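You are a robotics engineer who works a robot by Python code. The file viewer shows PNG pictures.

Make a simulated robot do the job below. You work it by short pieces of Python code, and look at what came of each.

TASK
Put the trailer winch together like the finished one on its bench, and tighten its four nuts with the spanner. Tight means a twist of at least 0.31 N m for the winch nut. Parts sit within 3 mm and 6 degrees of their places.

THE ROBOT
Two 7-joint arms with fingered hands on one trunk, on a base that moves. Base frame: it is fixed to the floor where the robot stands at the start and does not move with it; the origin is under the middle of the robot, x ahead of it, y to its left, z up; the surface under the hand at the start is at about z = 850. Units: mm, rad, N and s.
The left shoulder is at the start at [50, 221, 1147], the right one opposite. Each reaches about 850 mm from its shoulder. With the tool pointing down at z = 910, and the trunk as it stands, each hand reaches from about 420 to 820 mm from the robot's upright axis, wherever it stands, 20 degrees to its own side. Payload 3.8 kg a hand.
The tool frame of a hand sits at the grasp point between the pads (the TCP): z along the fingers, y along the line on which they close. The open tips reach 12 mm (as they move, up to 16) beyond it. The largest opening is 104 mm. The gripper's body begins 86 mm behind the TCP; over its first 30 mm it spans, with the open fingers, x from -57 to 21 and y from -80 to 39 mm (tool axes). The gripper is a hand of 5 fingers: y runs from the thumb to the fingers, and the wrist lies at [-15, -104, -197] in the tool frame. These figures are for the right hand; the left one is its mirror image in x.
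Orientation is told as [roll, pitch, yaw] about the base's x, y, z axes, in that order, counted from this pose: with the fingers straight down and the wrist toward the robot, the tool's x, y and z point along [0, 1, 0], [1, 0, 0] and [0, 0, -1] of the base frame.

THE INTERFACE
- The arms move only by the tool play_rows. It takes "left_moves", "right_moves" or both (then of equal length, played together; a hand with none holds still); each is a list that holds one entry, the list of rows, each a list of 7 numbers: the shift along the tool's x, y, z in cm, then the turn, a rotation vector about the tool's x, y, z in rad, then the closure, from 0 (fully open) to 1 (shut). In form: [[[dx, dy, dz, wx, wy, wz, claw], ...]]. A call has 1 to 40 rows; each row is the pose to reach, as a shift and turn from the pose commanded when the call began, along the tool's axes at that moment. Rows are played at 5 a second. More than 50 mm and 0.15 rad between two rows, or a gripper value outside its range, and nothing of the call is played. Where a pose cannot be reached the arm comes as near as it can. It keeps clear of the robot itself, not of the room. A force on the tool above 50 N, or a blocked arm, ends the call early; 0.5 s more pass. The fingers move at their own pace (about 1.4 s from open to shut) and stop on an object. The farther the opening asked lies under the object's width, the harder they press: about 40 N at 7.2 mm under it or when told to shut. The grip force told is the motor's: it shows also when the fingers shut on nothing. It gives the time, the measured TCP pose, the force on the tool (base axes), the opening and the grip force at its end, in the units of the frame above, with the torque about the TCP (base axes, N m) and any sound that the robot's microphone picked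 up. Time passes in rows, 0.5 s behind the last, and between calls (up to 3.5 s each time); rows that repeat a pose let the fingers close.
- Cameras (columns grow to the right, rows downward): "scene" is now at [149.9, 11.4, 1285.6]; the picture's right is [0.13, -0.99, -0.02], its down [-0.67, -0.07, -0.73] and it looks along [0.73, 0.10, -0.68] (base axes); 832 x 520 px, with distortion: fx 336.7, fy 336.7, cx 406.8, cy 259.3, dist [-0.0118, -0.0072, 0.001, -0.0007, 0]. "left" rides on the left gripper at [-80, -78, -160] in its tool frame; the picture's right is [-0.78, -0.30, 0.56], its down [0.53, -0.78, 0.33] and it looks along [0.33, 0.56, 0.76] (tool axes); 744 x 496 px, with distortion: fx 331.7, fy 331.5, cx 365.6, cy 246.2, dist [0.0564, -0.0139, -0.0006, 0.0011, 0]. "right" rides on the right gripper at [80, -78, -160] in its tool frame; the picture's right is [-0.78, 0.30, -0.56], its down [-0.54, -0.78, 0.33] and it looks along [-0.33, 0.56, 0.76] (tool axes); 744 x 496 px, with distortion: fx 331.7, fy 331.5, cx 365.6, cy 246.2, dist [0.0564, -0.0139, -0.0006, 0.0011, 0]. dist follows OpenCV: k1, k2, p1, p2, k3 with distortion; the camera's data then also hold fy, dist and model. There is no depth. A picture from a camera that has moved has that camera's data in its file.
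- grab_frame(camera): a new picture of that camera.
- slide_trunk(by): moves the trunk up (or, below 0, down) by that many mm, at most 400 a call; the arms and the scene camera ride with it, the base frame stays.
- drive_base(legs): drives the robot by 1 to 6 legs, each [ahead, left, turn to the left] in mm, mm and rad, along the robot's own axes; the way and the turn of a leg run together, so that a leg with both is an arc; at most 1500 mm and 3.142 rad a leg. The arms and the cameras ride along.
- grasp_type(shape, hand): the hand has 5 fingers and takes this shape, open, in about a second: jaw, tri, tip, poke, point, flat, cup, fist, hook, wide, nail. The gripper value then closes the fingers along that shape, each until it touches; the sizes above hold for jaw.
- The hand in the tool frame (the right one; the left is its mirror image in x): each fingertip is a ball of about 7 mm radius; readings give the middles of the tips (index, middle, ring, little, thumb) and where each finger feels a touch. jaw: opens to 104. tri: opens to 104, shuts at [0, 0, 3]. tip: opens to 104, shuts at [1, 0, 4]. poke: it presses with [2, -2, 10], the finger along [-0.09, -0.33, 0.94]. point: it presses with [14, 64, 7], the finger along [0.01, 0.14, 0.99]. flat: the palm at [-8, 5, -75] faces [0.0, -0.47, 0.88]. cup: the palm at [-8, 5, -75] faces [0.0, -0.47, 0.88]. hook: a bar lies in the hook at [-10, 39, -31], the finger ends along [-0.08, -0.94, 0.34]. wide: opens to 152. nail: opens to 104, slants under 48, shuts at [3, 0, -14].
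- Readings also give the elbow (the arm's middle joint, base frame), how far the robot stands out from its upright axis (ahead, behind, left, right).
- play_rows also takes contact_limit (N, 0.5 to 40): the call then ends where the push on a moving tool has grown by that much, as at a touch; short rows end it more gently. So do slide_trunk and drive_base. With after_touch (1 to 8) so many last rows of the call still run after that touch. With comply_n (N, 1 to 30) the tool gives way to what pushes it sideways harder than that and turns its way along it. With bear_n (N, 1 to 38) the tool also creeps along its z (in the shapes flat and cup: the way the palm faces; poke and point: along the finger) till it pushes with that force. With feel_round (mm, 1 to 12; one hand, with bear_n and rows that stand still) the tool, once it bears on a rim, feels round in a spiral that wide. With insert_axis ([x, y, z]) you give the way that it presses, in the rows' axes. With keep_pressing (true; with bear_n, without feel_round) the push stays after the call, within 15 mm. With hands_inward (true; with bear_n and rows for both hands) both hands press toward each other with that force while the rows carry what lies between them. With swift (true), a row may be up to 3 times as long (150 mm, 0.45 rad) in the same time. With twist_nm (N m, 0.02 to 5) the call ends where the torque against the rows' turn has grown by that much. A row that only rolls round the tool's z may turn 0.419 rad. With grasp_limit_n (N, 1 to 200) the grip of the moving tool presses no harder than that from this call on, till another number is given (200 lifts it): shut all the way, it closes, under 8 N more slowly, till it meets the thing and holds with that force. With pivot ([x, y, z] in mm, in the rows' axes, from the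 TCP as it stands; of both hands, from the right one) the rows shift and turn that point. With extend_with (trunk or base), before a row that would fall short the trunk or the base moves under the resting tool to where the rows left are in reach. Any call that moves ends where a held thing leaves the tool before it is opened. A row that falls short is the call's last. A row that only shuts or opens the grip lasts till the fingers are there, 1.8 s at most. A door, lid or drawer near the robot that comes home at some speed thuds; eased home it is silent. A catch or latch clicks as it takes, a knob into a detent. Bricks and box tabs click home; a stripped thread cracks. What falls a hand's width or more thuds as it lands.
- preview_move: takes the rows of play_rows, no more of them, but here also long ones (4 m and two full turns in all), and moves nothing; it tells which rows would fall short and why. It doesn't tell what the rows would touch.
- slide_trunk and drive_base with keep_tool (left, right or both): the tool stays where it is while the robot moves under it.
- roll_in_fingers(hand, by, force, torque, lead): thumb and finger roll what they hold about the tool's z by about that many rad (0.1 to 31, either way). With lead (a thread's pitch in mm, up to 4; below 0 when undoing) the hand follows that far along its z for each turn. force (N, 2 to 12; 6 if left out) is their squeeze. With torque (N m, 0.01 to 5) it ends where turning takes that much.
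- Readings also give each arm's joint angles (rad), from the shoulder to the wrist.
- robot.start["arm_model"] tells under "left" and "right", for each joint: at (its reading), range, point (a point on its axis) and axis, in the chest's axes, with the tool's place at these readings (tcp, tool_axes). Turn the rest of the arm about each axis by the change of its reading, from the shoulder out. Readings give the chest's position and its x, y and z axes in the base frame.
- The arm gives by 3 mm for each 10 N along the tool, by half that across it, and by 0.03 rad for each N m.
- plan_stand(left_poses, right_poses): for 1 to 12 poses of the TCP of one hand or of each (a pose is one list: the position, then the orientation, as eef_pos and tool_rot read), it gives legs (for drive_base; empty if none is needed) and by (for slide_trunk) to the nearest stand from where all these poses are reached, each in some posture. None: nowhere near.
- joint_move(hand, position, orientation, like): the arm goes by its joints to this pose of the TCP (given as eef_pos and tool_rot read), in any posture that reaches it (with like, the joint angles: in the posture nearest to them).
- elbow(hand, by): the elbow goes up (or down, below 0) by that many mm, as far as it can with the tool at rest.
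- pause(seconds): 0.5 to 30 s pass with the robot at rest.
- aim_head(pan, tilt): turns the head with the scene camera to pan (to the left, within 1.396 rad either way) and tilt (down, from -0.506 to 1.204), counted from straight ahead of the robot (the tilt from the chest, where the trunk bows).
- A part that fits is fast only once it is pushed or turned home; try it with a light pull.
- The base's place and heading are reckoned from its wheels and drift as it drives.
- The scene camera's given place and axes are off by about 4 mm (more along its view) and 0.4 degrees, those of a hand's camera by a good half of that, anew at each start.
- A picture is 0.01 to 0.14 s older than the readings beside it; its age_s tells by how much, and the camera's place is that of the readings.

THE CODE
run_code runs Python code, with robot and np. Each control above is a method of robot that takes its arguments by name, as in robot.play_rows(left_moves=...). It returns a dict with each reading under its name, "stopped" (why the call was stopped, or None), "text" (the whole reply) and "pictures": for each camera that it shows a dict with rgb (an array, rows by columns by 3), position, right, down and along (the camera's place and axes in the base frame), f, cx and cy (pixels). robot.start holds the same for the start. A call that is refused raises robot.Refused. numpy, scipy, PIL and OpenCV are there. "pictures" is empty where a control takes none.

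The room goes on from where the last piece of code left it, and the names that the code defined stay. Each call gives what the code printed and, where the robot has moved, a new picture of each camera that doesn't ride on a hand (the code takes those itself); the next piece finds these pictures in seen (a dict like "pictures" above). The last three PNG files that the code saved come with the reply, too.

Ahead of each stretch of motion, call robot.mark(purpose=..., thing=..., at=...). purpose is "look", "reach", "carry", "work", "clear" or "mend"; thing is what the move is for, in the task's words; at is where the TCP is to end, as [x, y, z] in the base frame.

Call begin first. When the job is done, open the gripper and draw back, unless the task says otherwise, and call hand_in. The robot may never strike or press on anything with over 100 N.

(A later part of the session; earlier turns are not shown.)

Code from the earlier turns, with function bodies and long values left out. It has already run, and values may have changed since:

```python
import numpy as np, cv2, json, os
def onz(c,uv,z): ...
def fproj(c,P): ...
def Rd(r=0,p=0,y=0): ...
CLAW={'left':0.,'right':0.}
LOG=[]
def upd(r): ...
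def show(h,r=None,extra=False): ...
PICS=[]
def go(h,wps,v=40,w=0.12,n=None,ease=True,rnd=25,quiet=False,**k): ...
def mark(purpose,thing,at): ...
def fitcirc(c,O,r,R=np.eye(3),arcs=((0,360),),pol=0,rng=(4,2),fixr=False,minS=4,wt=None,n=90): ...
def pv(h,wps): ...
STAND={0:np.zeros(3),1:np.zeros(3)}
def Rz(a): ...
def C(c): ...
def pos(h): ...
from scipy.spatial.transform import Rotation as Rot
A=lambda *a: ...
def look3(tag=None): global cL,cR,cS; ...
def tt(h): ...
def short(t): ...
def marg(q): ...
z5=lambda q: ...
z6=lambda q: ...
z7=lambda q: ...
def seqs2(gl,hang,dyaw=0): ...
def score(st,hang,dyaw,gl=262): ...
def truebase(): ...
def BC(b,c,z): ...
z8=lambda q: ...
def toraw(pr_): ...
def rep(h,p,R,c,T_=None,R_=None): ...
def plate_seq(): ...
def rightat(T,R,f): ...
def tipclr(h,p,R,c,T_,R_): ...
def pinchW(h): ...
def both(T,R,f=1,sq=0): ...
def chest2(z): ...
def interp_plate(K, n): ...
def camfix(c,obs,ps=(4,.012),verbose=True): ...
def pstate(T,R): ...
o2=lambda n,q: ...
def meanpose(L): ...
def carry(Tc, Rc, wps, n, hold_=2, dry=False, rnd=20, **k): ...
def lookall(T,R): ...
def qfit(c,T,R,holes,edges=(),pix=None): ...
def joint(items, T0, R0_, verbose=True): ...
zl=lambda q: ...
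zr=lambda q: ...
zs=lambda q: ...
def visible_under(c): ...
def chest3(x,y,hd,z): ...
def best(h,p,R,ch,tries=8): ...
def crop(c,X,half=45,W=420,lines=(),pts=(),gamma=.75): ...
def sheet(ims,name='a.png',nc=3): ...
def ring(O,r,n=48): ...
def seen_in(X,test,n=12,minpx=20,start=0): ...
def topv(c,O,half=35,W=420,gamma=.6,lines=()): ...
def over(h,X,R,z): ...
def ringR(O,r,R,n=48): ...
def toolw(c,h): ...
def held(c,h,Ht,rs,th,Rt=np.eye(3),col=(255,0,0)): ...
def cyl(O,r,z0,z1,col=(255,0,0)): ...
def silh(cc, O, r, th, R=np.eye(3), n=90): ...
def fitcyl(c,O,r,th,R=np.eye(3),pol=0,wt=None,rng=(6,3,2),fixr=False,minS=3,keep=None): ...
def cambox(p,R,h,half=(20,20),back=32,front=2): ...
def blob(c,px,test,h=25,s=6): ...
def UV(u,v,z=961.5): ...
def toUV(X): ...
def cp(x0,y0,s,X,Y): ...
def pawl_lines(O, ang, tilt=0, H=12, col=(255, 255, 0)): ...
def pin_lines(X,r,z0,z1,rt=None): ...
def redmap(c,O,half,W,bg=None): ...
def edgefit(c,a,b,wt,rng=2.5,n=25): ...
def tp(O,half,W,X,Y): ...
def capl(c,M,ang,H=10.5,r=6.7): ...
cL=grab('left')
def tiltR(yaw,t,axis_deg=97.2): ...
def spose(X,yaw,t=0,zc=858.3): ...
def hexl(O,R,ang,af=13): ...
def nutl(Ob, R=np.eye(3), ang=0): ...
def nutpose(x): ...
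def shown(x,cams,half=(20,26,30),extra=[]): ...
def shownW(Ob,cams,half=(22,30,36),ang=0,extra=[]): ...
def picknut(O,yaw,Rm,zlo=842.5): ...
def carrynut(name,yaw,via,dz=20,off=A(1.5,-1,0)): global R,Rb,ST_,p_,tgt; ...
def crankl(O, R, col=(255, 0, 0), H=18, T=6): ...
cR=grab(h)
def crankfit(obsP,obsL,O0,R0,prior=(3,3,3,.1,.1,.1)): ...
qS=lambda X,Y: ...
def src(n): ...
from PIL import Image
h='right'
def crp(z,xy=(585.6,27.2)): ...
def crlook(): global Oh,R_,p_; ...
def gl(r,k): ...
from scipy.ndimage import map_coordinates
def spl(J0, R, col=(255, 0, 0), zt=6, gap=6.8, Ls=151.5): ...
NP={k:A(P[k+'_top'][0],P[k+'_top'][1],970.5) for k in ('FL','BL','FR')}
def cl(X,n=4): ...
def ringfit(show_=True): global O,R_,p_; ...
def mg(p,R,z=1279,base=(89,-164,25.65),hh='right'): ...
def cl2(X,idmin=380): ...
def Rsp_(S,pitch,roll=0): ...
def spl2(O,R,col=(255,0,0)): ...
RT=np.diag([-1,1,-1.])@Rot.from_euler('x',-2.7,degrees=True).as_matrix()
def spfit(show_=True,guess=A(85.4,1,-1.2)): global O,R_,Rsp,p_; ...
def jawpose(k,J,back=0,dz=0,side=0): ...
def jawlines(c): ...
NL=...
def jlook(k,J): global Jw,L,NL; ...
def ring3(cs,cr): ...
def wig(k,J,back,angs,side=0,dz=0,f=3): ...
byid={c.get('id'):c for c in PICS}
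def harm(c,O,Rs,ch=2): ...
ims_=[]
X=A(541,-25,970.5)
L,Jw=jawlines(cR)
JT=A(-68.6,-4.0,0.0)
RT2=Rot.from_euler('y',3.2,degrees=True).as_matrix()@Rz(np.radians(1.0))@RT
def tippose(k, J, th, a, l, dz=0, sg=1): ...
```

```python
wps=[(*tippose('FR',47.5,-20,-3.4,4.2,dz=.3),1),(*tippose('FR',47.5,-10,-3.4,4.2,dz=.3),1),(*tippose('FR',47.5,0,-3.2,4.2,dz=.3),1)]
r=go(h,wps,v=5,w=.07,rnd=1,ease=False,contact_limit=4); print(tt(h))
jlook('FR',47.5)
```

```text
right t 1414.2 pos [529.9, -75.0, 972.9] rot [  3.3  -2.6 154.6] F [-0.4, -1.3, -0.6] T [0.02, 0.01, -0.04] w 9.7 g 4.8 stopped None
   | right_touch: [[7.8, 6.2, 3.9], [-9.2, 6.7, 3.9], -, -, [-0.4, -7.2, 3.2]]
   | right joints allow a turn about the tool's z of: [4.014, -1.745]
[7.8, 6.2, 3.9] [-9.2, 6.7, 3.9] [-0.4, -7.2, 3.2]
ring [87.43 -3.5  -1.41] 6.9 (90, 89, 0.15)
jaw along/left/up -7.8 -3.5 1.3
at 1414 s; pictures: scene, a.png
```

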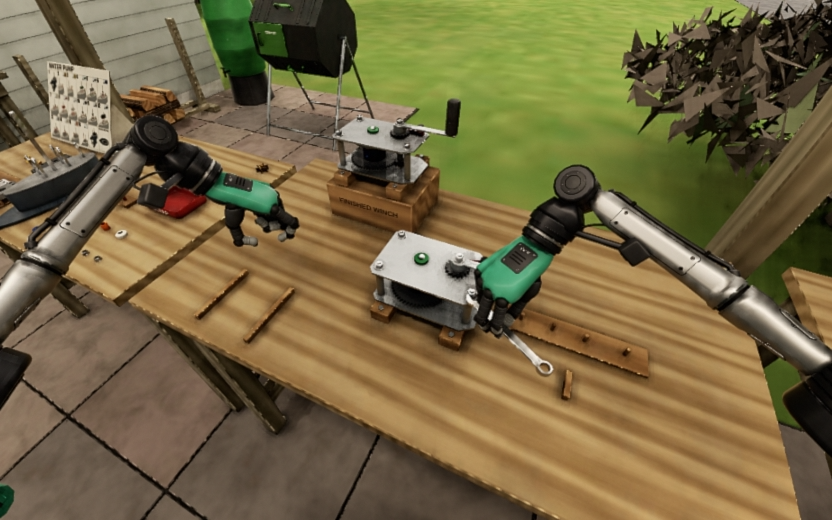

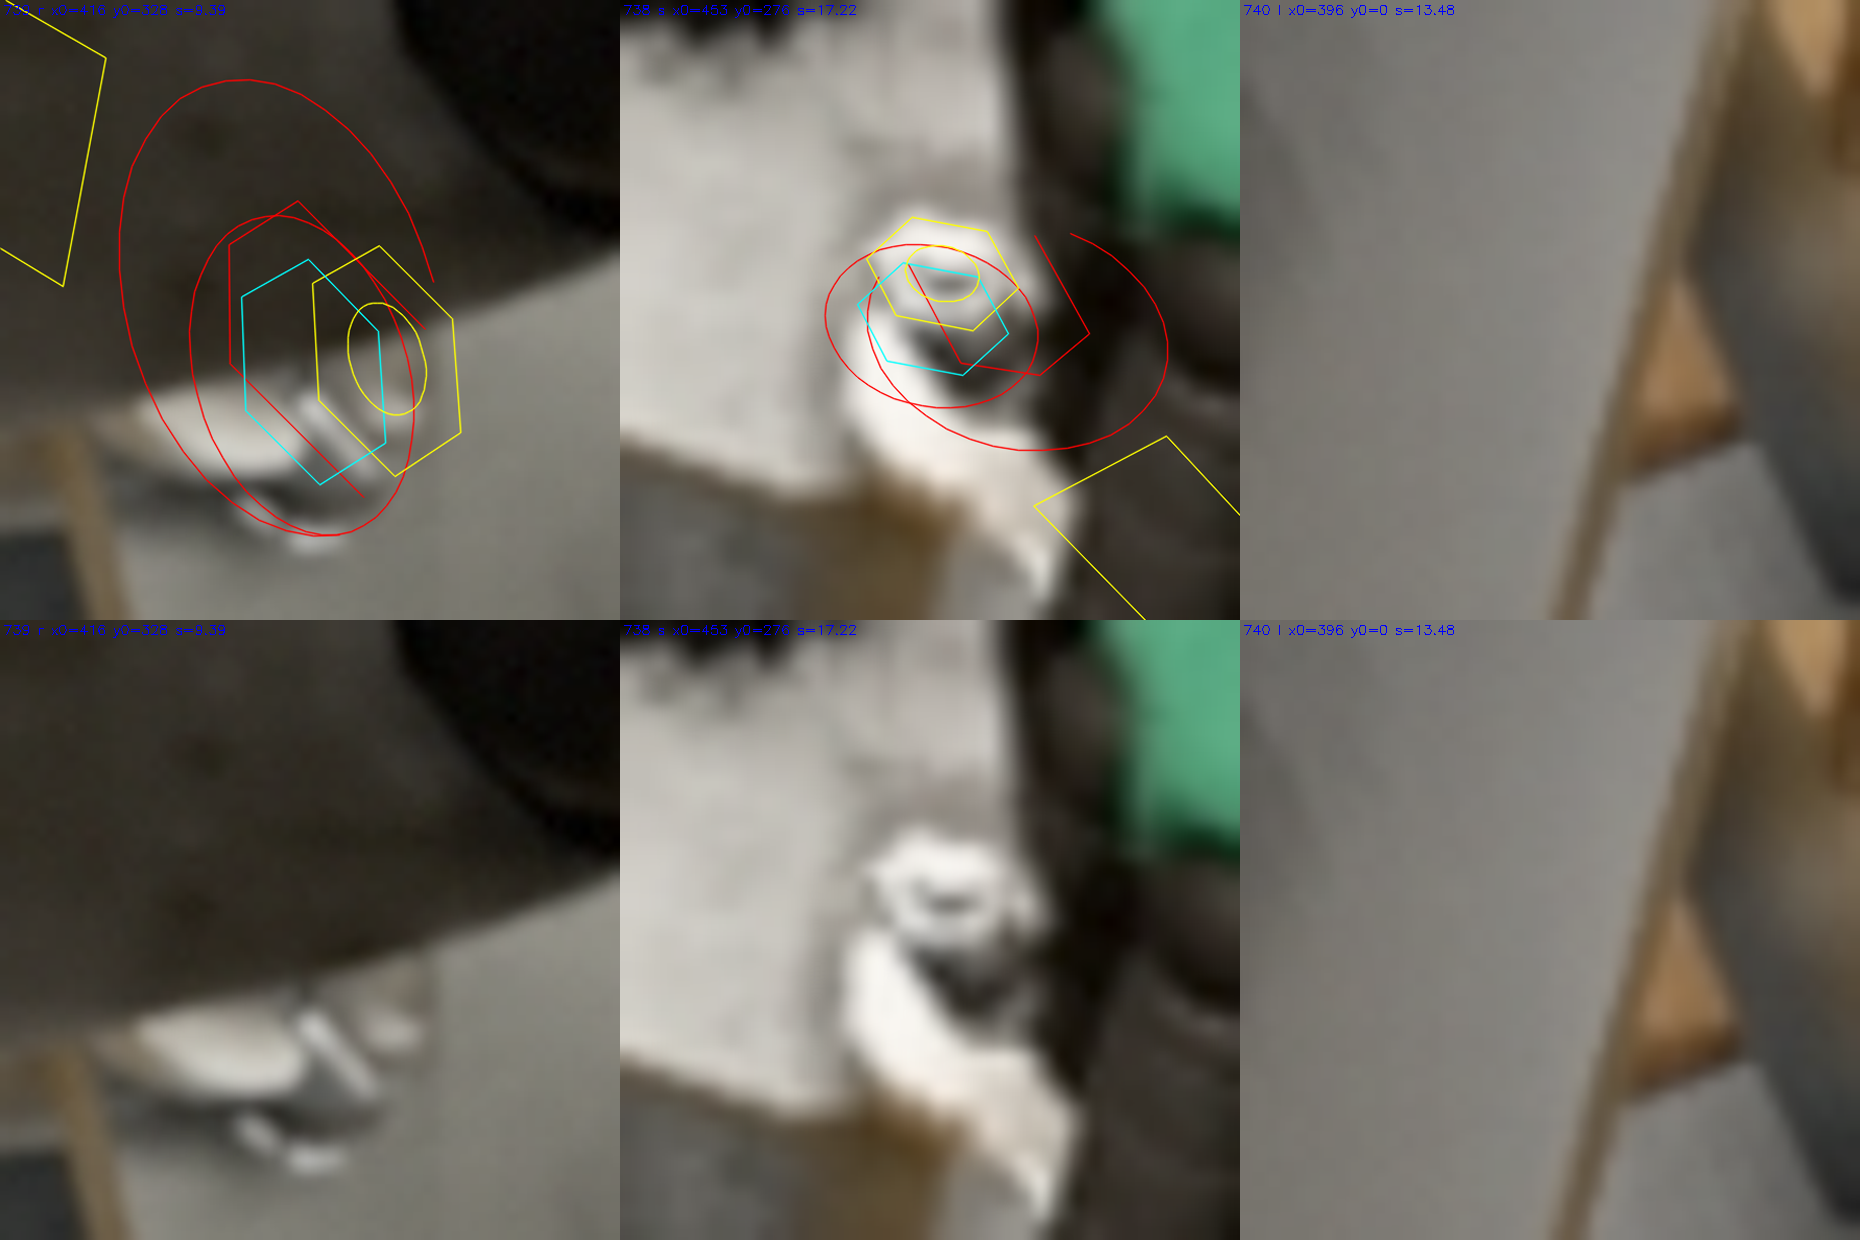

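```python
r=wig('FR',47.5,7.5,(0,0,-2,-3,-1,1.5,3,1,0,0),side=-1.5,dz=1.2,f=3); print(tt(h))
jlook('FR',47.5)
```

```text
right t 1416.6 pos [528.5, -74.5, 970.0] rot [  3.4  -2.5 154.5] F [-1.9, -2.8, -1.5] T [0.04, 0.01, 0.0] w 9.7 g 4.8 stopped None
   | right_touch: [[8.8, 6.8, 4.6], [-8.9, 6.8, 3.6], -, -, [0.7, -6.4, 2.8]]
   | right joints allow a turn about the tool's z of: [4.014, -1.745]
[8.8, 6.8, 4.6] [-8.9, 6.8, 3.6] [0.7, -6.4, 2.8]
ring [87.85 -1.56 -1.32] 6.96 (90, 88, 0.16)
jaw along/left/up -8.3 -2.4 -1.7
at 1417 s; pictures: scene, a.png
```

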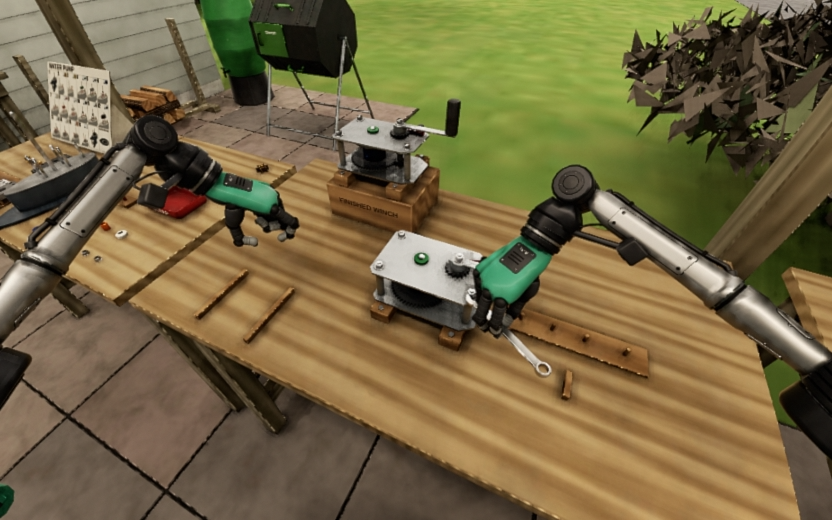

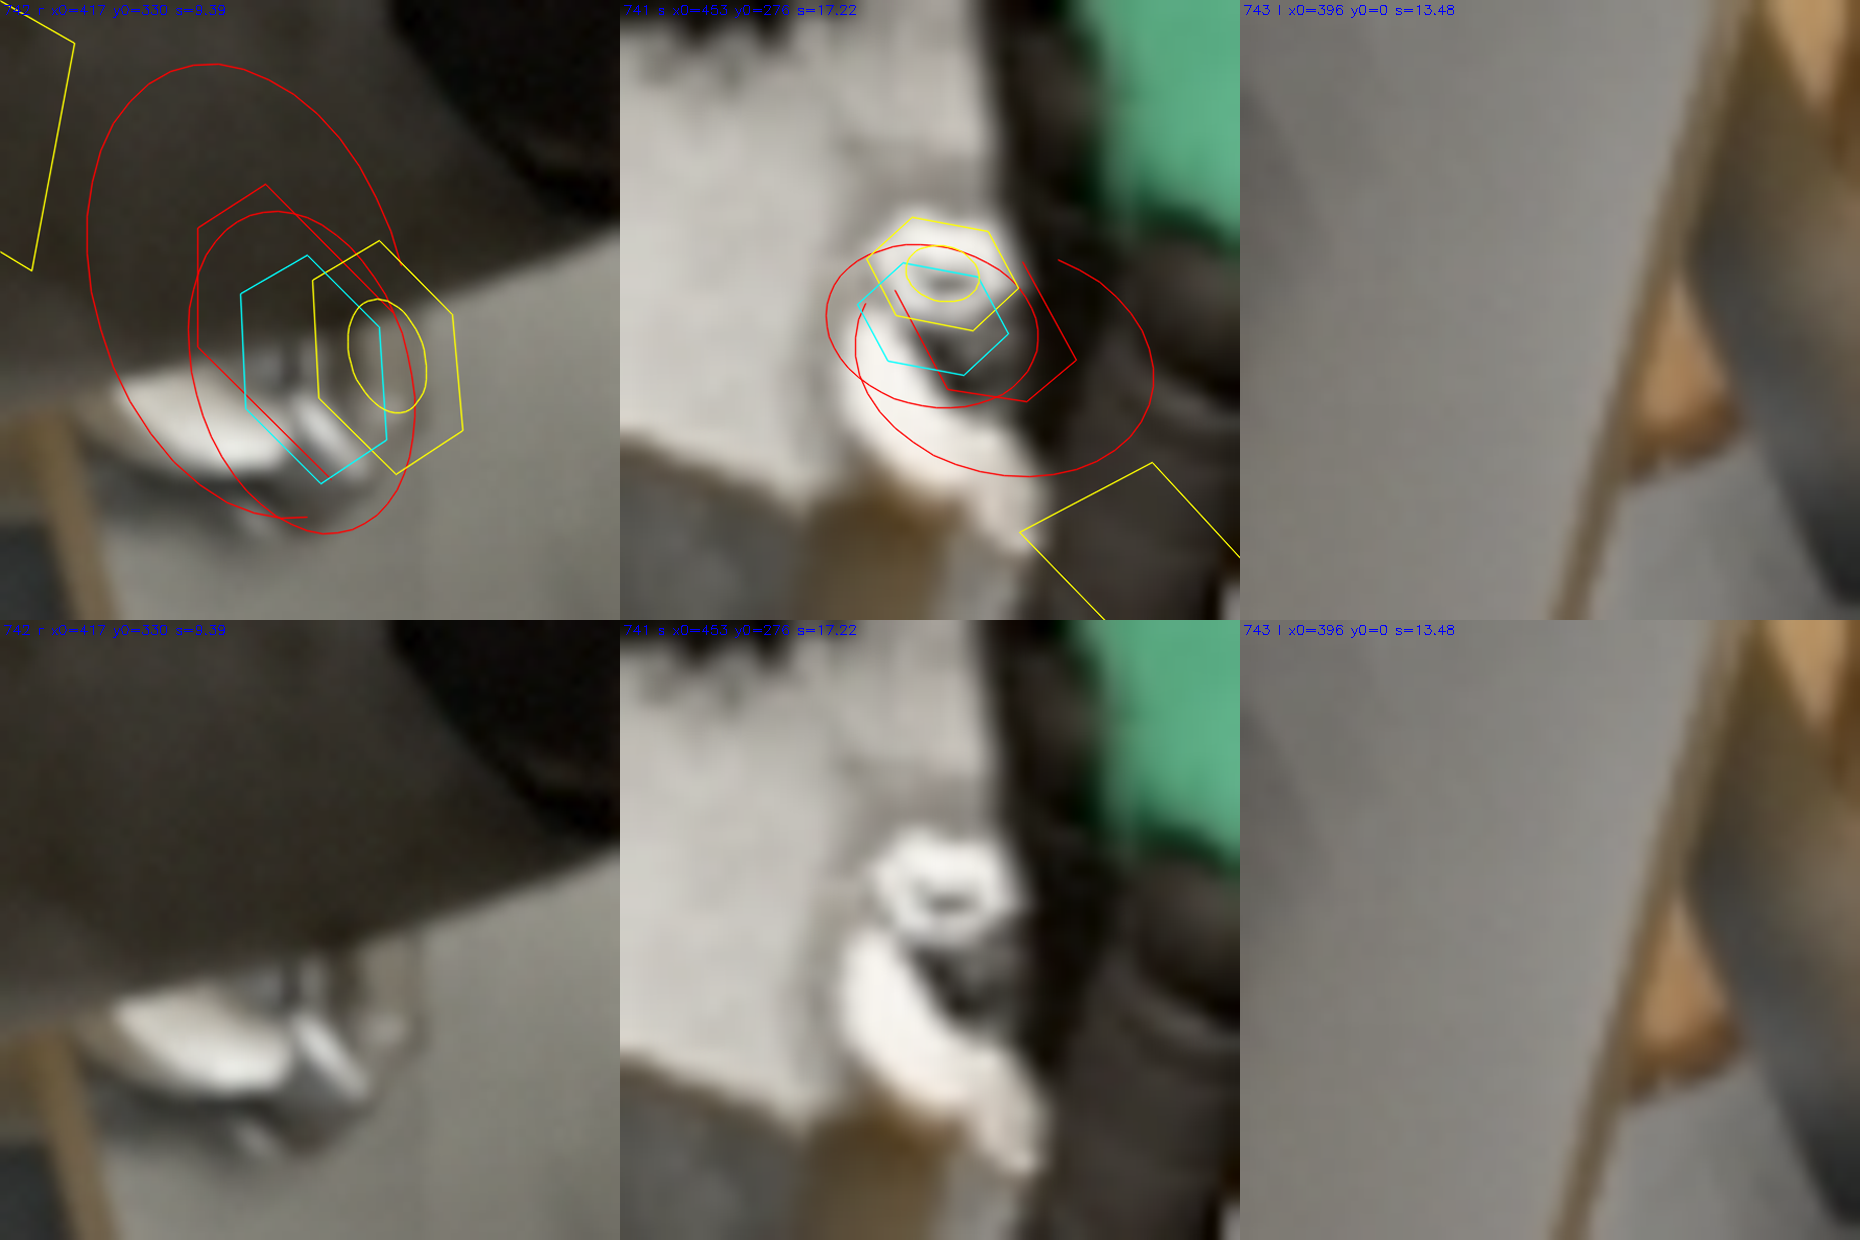

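```python
JT=A(-66.4,-4.0,-0.5)
mark('mend','nut',jawpose('FR',47.5)[0])
r=go(h,[(*jawpose('FR',47.5,back=15,dz=1),1),(*jawpose('FR',47.5,back=14,dz=7),1),(*jawpose('FR',47.5,back=11,dz=7),1)],v=4,rnd=1,quiet=True)
r=go(h,[(*jawpose('FR',47.5,back=-1,dz=6.8),1)],v=2.2,rnd=1,ease=False,contact_limit=2.5); print(tt(h))
jlook('FR',47.5)
```

```text
right t 1420.5 pos [533.8, -63.8, 979.5] rot [  3.2  -2.6 154.8] F [-0.1, 0.1, 0.6] T [-0.03, -0.02, -0.03] w 0.0 g 1.2 stopped stopped in row 6 (right hand): the held thing left the tool; the commanded pose is now the measured one
   | right joints allow a turn about the tool's z of: [4.014, -1.745]
   | stopped in row 6 (right hand): the held thing left the tool; the commanded pose is now the measured one
[8.9, 7.1, 3.9] [-9.1, 5.8, 3.6] [-0.2, -6.8, 3.1]
ring [85.4  1.  -1.2] 7.1 (0, 0, nan)
jaw along/left/up 1.1 0.6 8.7
at 1421 s; pictures: scene, a.png
```

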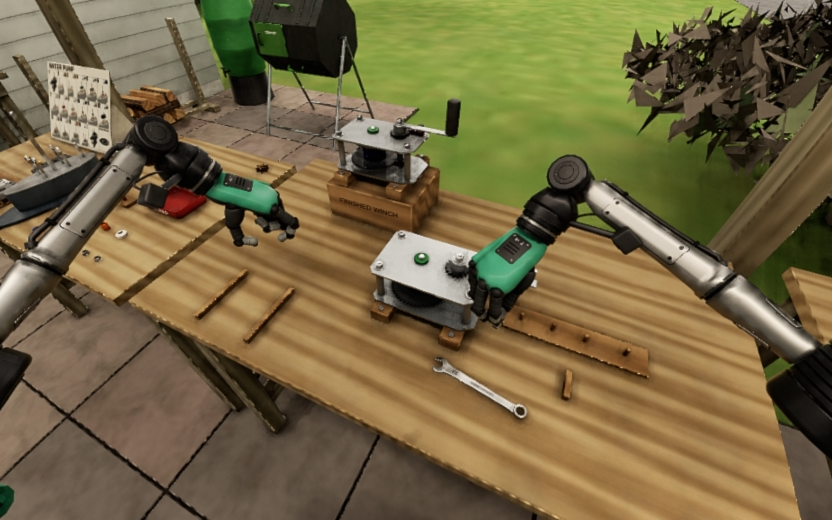

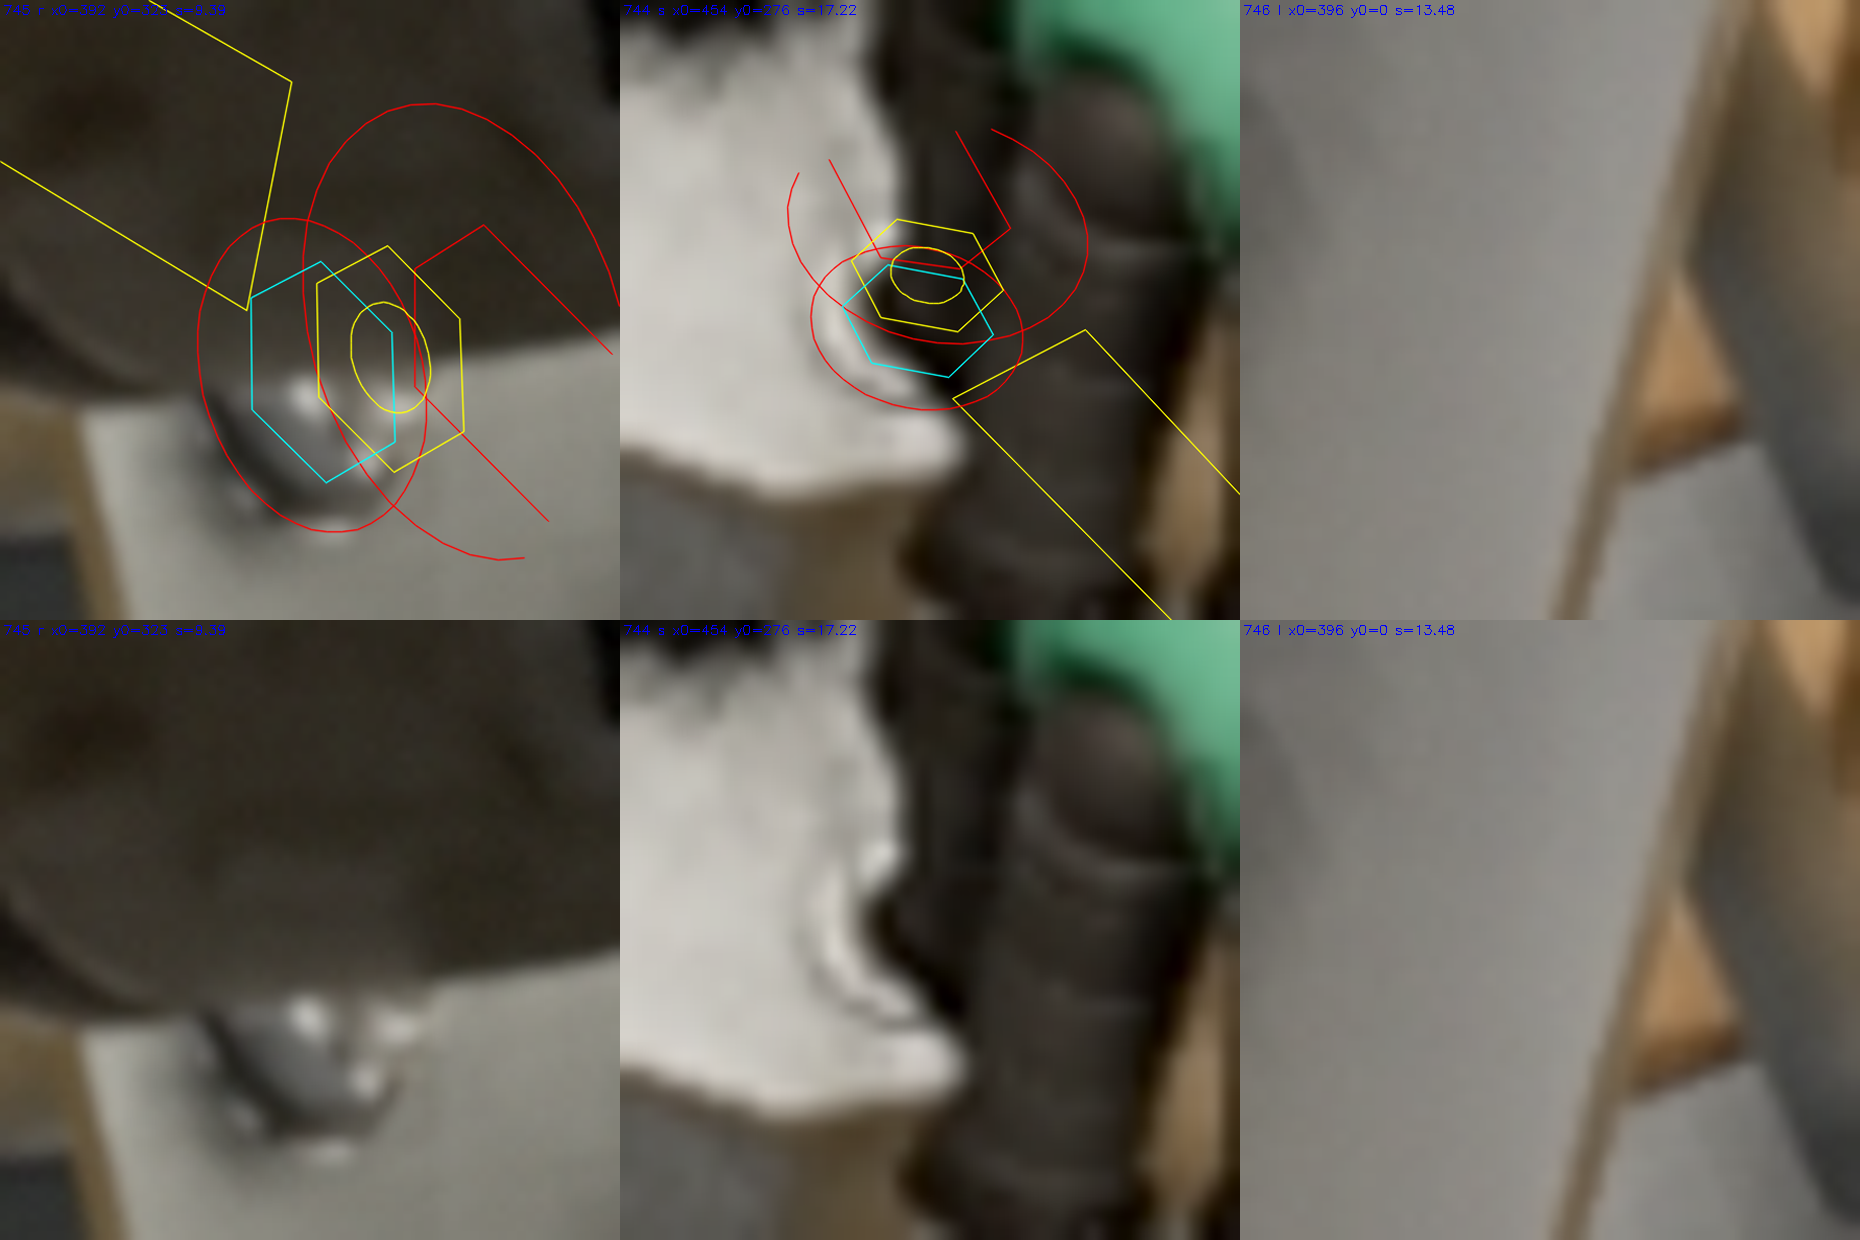

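```python
print(r['text'][-400:])
Image.fromarray(cR['rgb']).resize((1488,992),Image.LANCZOS).save('b.png')
Xr=onz(C(cS),(520,410),858); Xj=onz(C(cS),(439,364),856); print(Xr,Xj,np.linalg.norm(Xr-Xj),np.degrees(np.arctan2(*(Xj-Xr)[[1,0]])))
sheet([topv(cS,(Xr+Xj)/2,100,800),topv(cR,(Xr+Xj)/2,100,800)],'a.png',2)
for q in LOG[-4:]: print(q['time'],q['right_gripper_width'],q['right_gripper_force'],q.get('right_touch'),q.get('heard'),q['right_wrist_force'])
```

```text
.745]
trunk travel left (down, up): [-350.0, 107.0]
robot x, y, heading: [107.3, -159.8, 0.462]
stands out: [584.0, 368.0, 495.0, 437.0]
chest position: [88.8, -172.9, 1278.0]
chest axes: [[0.8941, 0.4467, -0.0318], [-0.4469, 0.8946, 0.0], [0.0284, 0.0142, 0.9995]]
head pan, tilt: [0.099, 0.752]
stopped in row 6 (right hand): the held thing left the tool; the commanded pose is now the measured one
[ 456.92 -160.45  858.  ] [460.26 -10.82 856.  ] 149.67664117472248 88.72396713691687
1414.2 9.7 4.8 [[7.8, 6.2, 3.9], [-9.2, 6.7, 3.9], None, None, [-0.4, -7.2, 3.2]] None [-0.4, -1.3, -0.6]
1416.6 9.7 4.8 [[8.8, 6.8, 4.6], [-8.9, 6.8, 3.6], None, None, [0.7, -6.4, 2.8]] None [-1.9, -2.8, -1.5]
1418.3 9.8 5.0 [[8.9, 7.1, 3.9], [-9.1, 5.8, 3.6], None, None, [-0.2, -6.8, 3.1]] None [-0.7, -1.9, -0.9]
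1420.5 0.0 1.2 None None [-0.1, 0.1, 0.6]
at 1421 s; pictures: b.png, a.png
```

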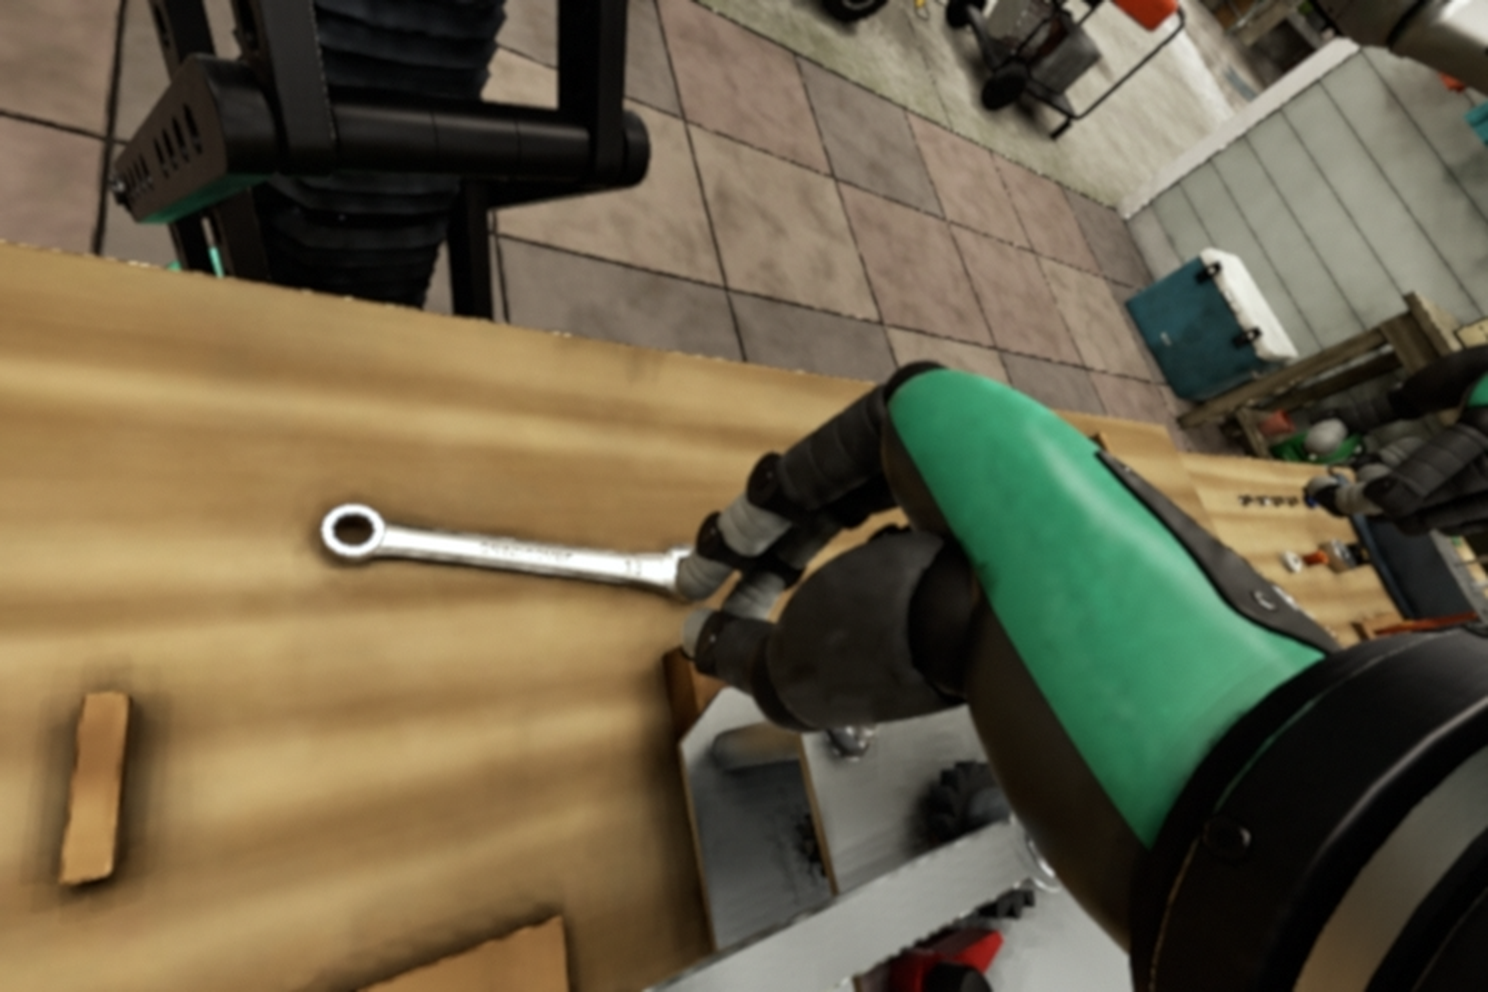

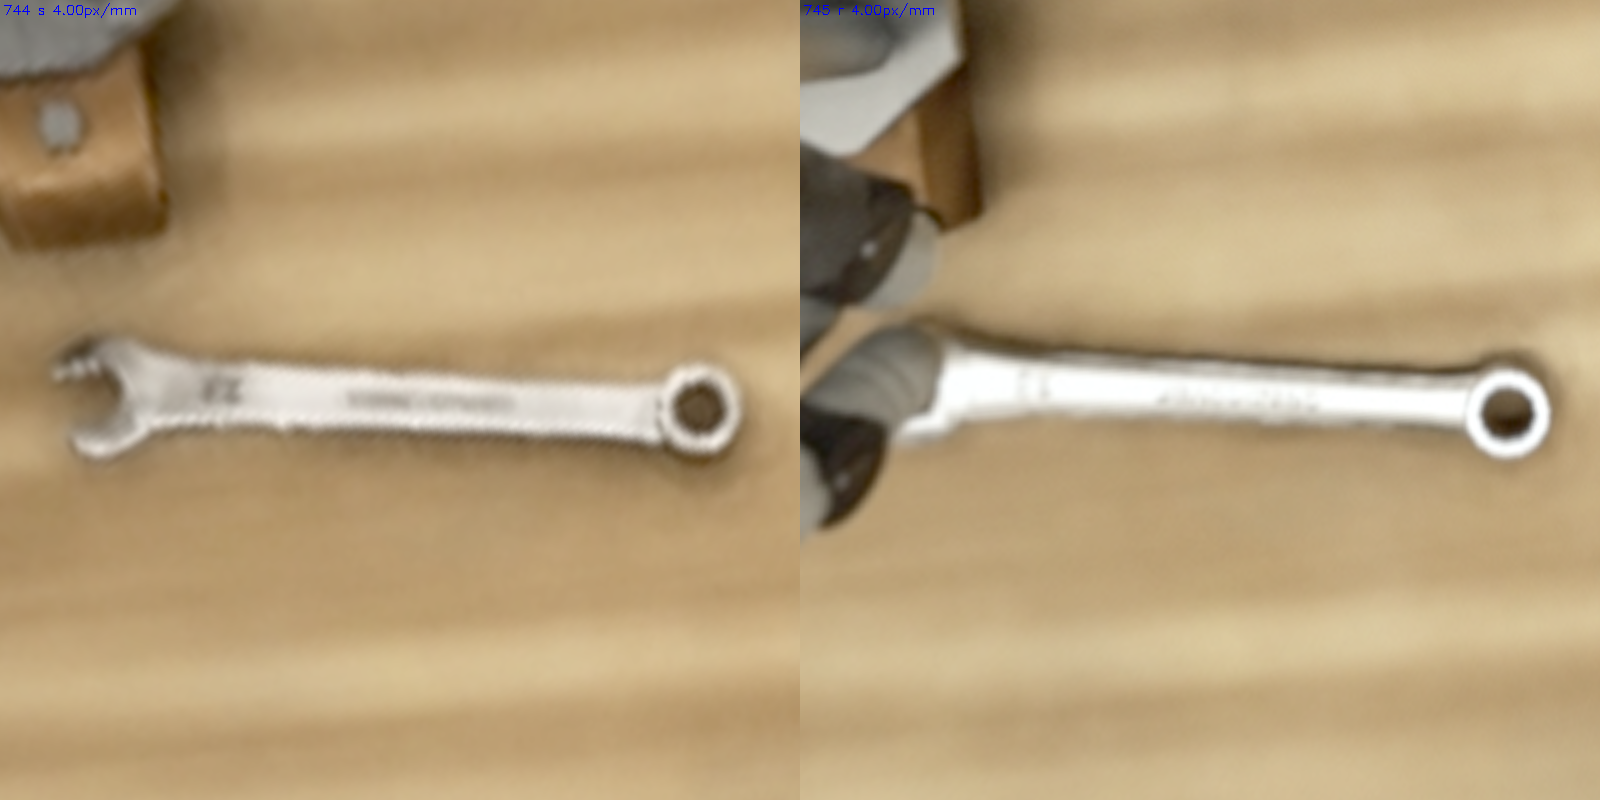

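```python
def flatR(S,hh='right'):
    x=A(np.cos(np.radians(S)),np.sin(np.radians(S)),0); y=A(0,0,-1.)
    if hh=='left': x=-x
    return np.stack([x,y,np.cross(x,y)],1)
def flatpose(k,J,Lv=120,hh='right',cant=15.5):
    S=J-cant; R=flatR(S,hh); X=NP[k]+A(0,0,-3)-Lv*A(np.cos(np.radians(S)),np.sin(np.radians(S)),0)
    return X-R@A(0,0,3.5),R
for k,Js in (('FR',(47.5,20,-12.5,-40)),('PO',(66,36,6,-24)),('FL',(51.5,20,-8.5,-40,-68.5)),('BL',(-59.5,-80,-100))):
    for J in Js:
        T,Rq=flatpose(k,J); print(k,J,T.round(0),'wrist',(T+Rq@A(-15,-104,-197)).round(0),[mg(T,Rq,z) for z in (1279,1200)],'left',mg(*flatpose(k,J,hh='left'),hh='left'))
```

```text
FR 47.5 [449. -84. 968.] wrist [ 541. -259. 1072.] [(0.6, 3), (0.39, 3)] left (0.49, 3)
FR 20 [430. -30. 968.] wrist [ 430. -228. 1072.] [(0.3, 3), (0.07, 3)] left (0.82, 3)
FR -12.5 [442.  36. 968.] wrist [ 336. -131. 1072.] [(0.3, 3), (0.08, 3)] left (0.43, 5)
FR -40 [478.  80. 968.] wrist [ 308.  -19. 1072.] [(0.6, 3), (0.41, 3)] left None
PO 66 [ 512.  -68. 1000.] wrist [ 655. -205. 1104.] [(0.77, 2), (0.72, 5)] left (0.47, 3)
PO 36 [ 475.  -19. 1000.] wrist [ 530. -208. 1104.] [(0.56, 3), (0.37, 3)] left (0.72, 3)
PO 6 [ 467.   43. 1000.] wrist [ 420. -149. 1104.] [(0.35, 3), (0.16, 3)] left (0.68, 5)
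PO -24 [ 491.  100. 1000.] wrist [ 354.  -42. 1104.] [(0.52, 3), (0.35, 3)] left None
FL 51.5 [426.  83. 968.] wrist [ 530.  -86. 1072.] [(0.89, 3), (0.67, 3)] left (0.57, 3)
FL 20 [402. 143. 968.] wrist [ 402.  -54. 1072.] [(0.5, 4), (0.43, 3)] left (0.78, 5)
FL -8.5 [410. 202. 968.] wrist [ 316.   28. 1072.] [(0.6, 1), (0.59, 3)] left (0.14, 5)
FL -40 [450. 253. 968.] wrist [ 279.  154. 1072.] [(0.13, 1), (0.17, 1)] left None
FL -68.5 [505. 275. 968.] wrist [ 308.  269. 1072.] [None, None] left None
BL -59.5 [582. 283. 968.] wrist [ 388.  247. 1072.] [None, None] left None
BL -80 [625. 288. 968.] wrist [ 430.  322. 1072.] [None, None] left None
BL -100 [665. 278. 968.] wrist [ 494.  376. 1072.] [None, None] left None
at 1421 s; pictures: none, as the robot has not moved
```

```python
print(STAND)
need=[('FR',47.5),('FR',10),('PO',6),('PO',-30),('FL',-8.5),('FL',-45),('BL',-59.5),('BL',-95)]
for v_,hd in ((-195,50),(-120,40),(-60,25),(-60,35),(0,15),(0,25),(40,7),(40,20)):
    b=UV(-517,v_); base=(b[0],b[1],hd)
    print(v_,hd,b[:2].round(0),[ (lambda m: None if m is None else m[0])(mg(*flatpose(k,J),base=base)) for k,J in need], 'pick',mg(A(459,-78,843),Rd(0,0,179),base=base),'span0',mg(A(501,-411,845),Rd(0,0,99),base=base),'grip',mg(A(718,-64,900),Rd(0,0,20),base=base))
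```

```text
{0: array([0., 0., 0.]), 1: array([ 0.36, -0.68,  0.  ]), 2: array([ 0.48, -0.37, -0.  ]), 3: array([ 0.48, -0.37, -0.  ]), 4: array([-0.02, -0.37, -0.  ]), 5: array([-0.02, -0.37, -0.  ]), 6: array([0., 0., 0.]), 7: array([-17.6 ,  -5.74,  -0.01]), 8: array([-15.77,  -2.42,  -0.01])}
-195 50 [  89. -161.] [0.33, 0.02, 0.06, 0.29, 0.48, 0.48, 0.42, None] pick (0.67, 5) span0 (0.59, 1) grip (0.72, 3)
-120 40 [ 79. -86.] [0.44, 0.04, 0.07, 0.2, 0.36, 0.46, 0.48, None] pick (0.62, 2) span0 (0.64, 1) grip (0.78, 3)
-60 25 [ 72. -27.] [0.63, 0.16, 0.18, 0.23, 0.36, 0.5, 0.35, None] pick (0.55, 2) span0 (0.48, 2) grip (0.96, 5)
-60 35 [ 72. -27.] [0.53, 0.08, 0.08, 0.12, 0.26, 0.49, 0.58, None] pick (0.52, 5) span0 (0.36, 5) grip (0.82, 3)
0 15 [64. 33.] [0.8, 0.29, 0.29, 0.23, 0.32, 0.57, 0.36, None] pick (0.61, 5) span0 (0.76, 5) grip (1.02, 5)
0 25 [64. 33.] [0.7, 0.2, 0.18, 0.12, 0.22, 0.59, 0.58, None] pick (0.52, 2) span0 (0.49, 2) grip (0.97, 3)
40 7 [59. 72.] [0.67, 0.41, 0.4, 0.27, 0.33, 0.6, 0.35, None] pick (0.53, 5) span0 (0.54, 5) grip (0.94, 1)
40 20 [59. 72.] [0.78, 0.28, 0.25, 0.12, 0.2, 0.52, 0.61, None] pick (0.6, 2) span0 (0.68, 5) grip (1.01, 5)
at 1421 s; pictures: none, as the robot has not moved
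```

```python
n=0
for q in LOG:
    t=gl(q,'time')
    if t and 386<t<440 and n<14:
        hh='right'; tc=gl(q,hh+'_touch') or [None]*5; n+=1
        print(t,q.get(hh+'_shape'),q[hh+'_eef_pos'],np.degrees(q[hh+'_tool_rot']).round(0),'w',q[hh+'_gripper_width'],'g',q[hh+'_gripper_force'],tc[0],tc[4])
for k,Js in (('FR',(47.5,30,10)),('PO',(66,36,6,-24)),('FL',(-8.5,-25,-40)),('BL',(0.5,-15,-30,-40))):
    print(k,[(J,mg(*flatpose(k,J,128))) for J in Js])
```

```text
389.6 nail [503.1, -413.4, 842.4] [ -0.   0. -82.] w 27.8 g 0.0 [6.5, 16.6, -6.8] None
391.9 nail [502.9, -413.1, 842.8] [ -0.   0. -82.] w 8.0 g 4.9 [4.3, 5.9, -10.5] [2.5, -7.7, -11.7]
395.9 nail [502.6, -412.6, 866.9] [  0.   0. -82.] w 5.8 g 4.7 [2.9, 3.7, -9.7] [3.0, -8.7, -7.7]
399.3 nail [502.6, -412.7, 866.5] [ -0.   0. -82.] w 5.8 g 4.7 [2.1, 4.0, -9.5] [2.9, -9.2, -8.2]
400.4 nail [502.6, -412.7, 866.5] [ -0.   0. -82.] w 5.8 g 5.3 [2.5, 4.1, -10.4] [2.9, -8.7, -8.4]
407.6 nail [415.3, -28.4, 924.3] [ 0. -0. -0.] w 5.1 g 8.0 [3.3, 1.7, -11.0] [3.2, -11.0, -6.6]
409.9 nail [415.3, -28.5, 924.3] [ 0. -0. -0.] w 4.2 g 7.4 [3.9, 3.7, -11.4] [2.0, -9.3, -6.6]
412.0 nail [415.1, -28.4, 924.4] [ 0. -0. -0.] w 4.9 g 7.5 [4.0, 3.0, -11.9] [1.9, -9.4, -6.0]
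415.7 nail [400.4, -230.1, 1050.8] [ 0. -0. -0.] w 29.1 g 0.2 None None
416.4 nail [400.3, -229.8, 1050.6] [ 0. -0. -0.] w 29.1 g 0.0 None None
419.1 nail [400.3, -231.1, 1049.9] [ 0. -0. -0.] w 29.1 g 0.0 None None
420.8 nail [400.3, -231.3, 1050.0] [ 0. -0. -0.] w 29.1 g 0.1 None None
423.4 nail [400.2, -231.1, 1050.1] [ 0. -0. -0.] w 29.1 g 0.0 None None
425.6 nail [400.3, -231.1, 1050.1] [ 0. -0. -0.] w 29.1 g 0.0 None None
FR [(47.5, (0.57, 3)), (30, (0.36, 3)), (10, (0.24, 3))]
PO [(66, (0.78, 2)), (36, (0.53, 3)), (6, (0.34, 3)), (-24, (0.53, 3))]
FL [(-8.5, (0.58, 1)), (-25, (0.34, 1)), (-40, (0.1, 1))]
BL [(0.5, (0.61, 6)), (-15, (0.53, 1)), (-30, (0.29, 1)), (-40, (0.1, 1))]
at 1421 s; pictures: none, as the robot has not moved
```

```python
O,rr,q=fitcirc(cR,A(457,-161,858),7.1,pol=1); print(O,rr,q)
FLIP=1; S0=88.0
Rsp=Rsp_(S0,0); G=O+Rsp@A(76,0,0); G[2]=857.4
Rg=Rot.from_rotvec(np.radians(8)*A(np.sin(np.radians(S0)),-np.cos(np.radians(S0)),0)).as_matrix()@Rd(0,0,S0+90)
print(Rg.round(2))
tg=G-Rg@A(3.5,-1.3,-14.4); print(tg)
t=short(pv(h,[(A(475,-95,955),Rd(0,0,168)),(tg+A(0,0,25),Rg),(tg,Rg)])); print(t)
if 'every row' in t:
    mark('mend','spanner',tg)
    r=go(h,[(A(490,-95,968),Rd(0,0,162),.7)],v=18,quiet=True)
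    upd(robot.grasp_type(shape='nail',hand=h)); CLAW[h]=0
    r=go(h,[(tg+A(0,-6,55),Rg,.66),(tg+A(0,0,16),Rg,.74)],v=17,contact_limit=4); print(pos(h)-tg)
    look3(); p_,R_=toolw(cR,h)
    O,rr,q=fitcirc(cR,O,7.1,pol=1); print(O,rr,q)
    sheet([topv(cR,O+Rsp@A(50,0,-3),70,800,lines=spl2(O,Rsp)),crop(cS,O+Rsp@A(75,0,30),130,800,lines=spl2(O,Rsp))],'a.png',2)
```

```text
[ 455.46 -162.58  858.  ] 6.770880003578054 (90, 90, 0.12)
[[-0.03 -1.    0.  ]
 [-0.99  0.03  0.14]
 [-0.14  0.   -0.99]]
[457.   -81.12 843.63]
every row is in reach
right t 1428.1 pos [474.5, -74.3, 859.5] rot [ -8.1   0.2 178.5] F [-0.3, -0.3, 0.3] T [-0.02, 0.01, 0.03] w 27.3 g 0.1 stopped None
   | right joints allow a turn about the tool's z of: [3.84, -1.745]
[ 0.62 -2.36 15.87]
[ 455.8  -163.18  858.  ] 7.032400367488759 (90, 90, 0.11)
at 1428 s; pictures: scene, a.png
```

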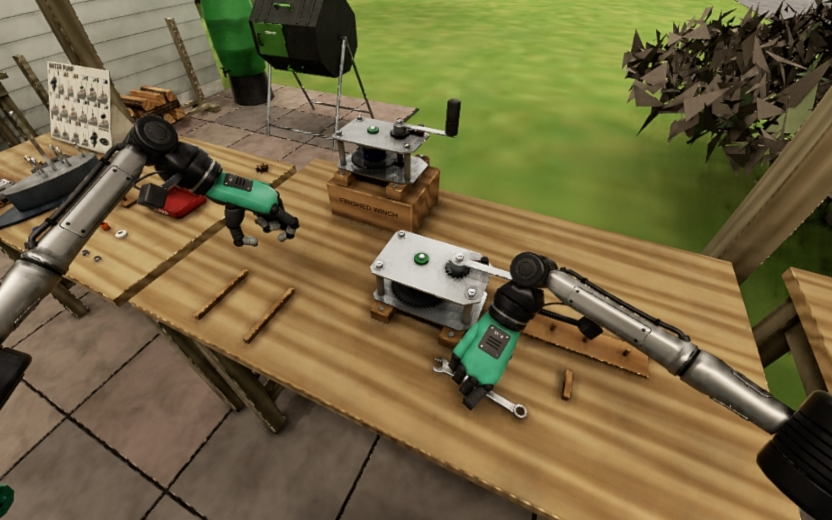

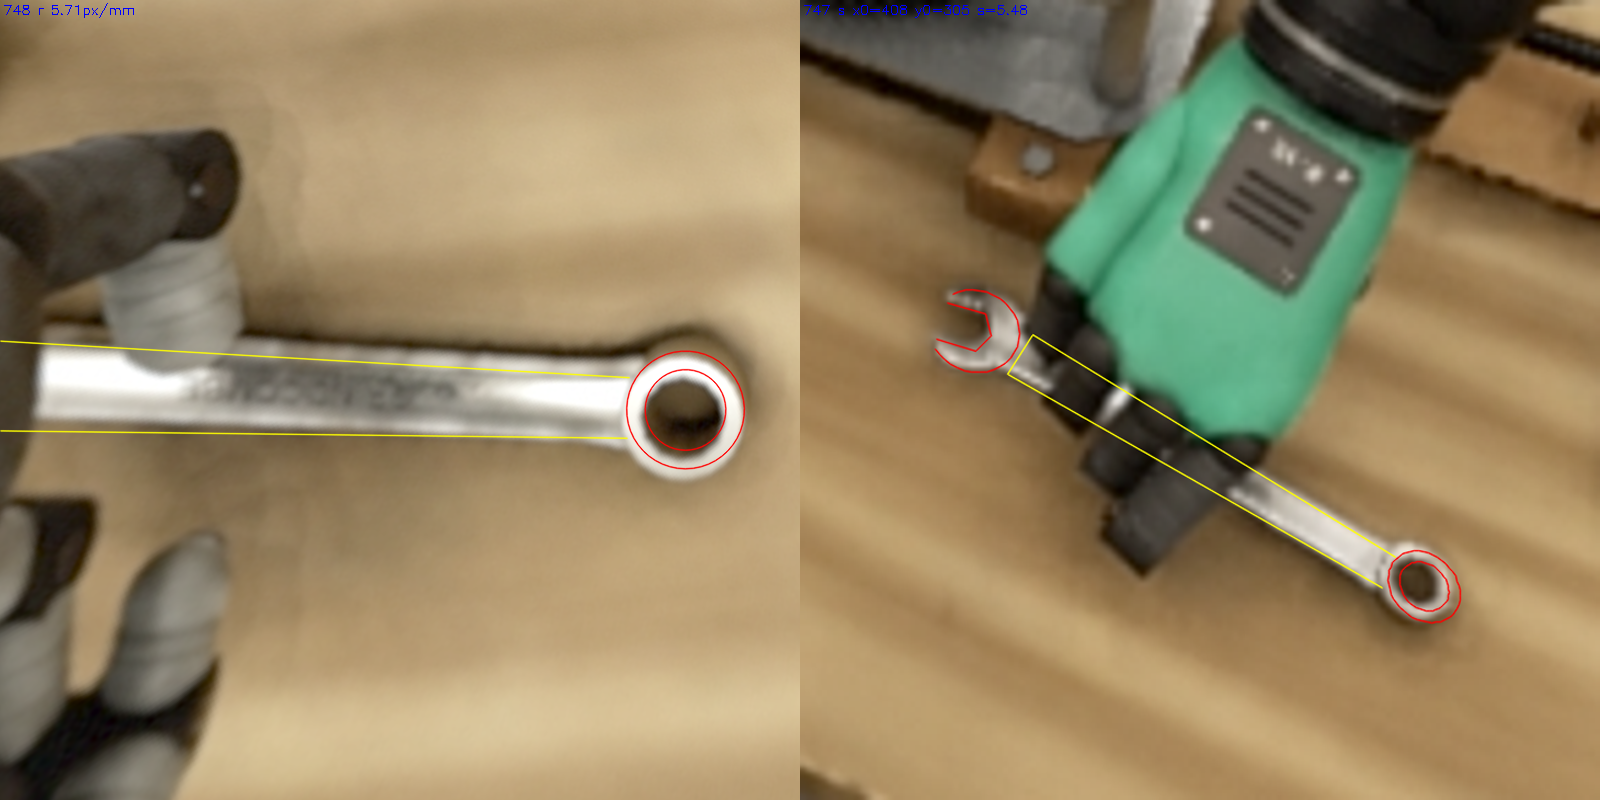

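```python
look3()
show()
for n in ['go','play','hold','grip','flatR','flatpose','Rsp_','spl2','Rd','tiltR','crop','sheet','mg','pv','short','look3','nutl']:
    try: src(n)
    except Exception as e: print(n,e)
from PIL import Image
Image.fromarray(cS['rgb']).save('s.png'); Image.fromarray(cR['rgb']).save('r.png'); Image.fromarray(cL['rgb']).save('l.png')
```

```text
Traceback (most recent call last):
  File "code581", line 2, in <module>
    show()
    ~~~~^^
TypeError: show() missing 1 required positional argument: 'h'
at 1428 s; pictures: none, as the robot has not moved
```

```python
look3()
show('right'); show('left')
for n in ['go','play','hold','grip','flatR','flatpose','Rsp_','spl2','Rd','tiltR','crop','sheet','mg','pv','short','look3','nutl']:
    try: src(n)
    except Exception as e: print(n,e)
from PIL import Image
Image.fromarray(cS['rgb']).save('s.png'); Image.fromarray(cR['rgb']).save('r.png'); Image.fromarray(cL['rgb']).save('l.png')
```

```text
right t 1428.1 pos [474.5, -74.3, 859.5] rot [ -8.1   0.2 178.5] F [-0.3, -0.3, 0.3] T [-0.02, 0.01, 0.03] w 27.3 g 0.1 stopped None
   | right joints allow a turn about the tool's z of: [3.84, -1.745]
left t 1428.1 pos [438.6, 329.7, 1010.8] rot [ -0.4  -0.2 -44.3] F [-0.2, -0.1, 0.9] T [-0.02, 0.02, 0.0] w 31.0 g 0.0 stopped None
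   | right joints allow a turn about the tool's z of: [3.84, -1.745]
at 1428 s; pictures: s.png, r.png, l.png
```

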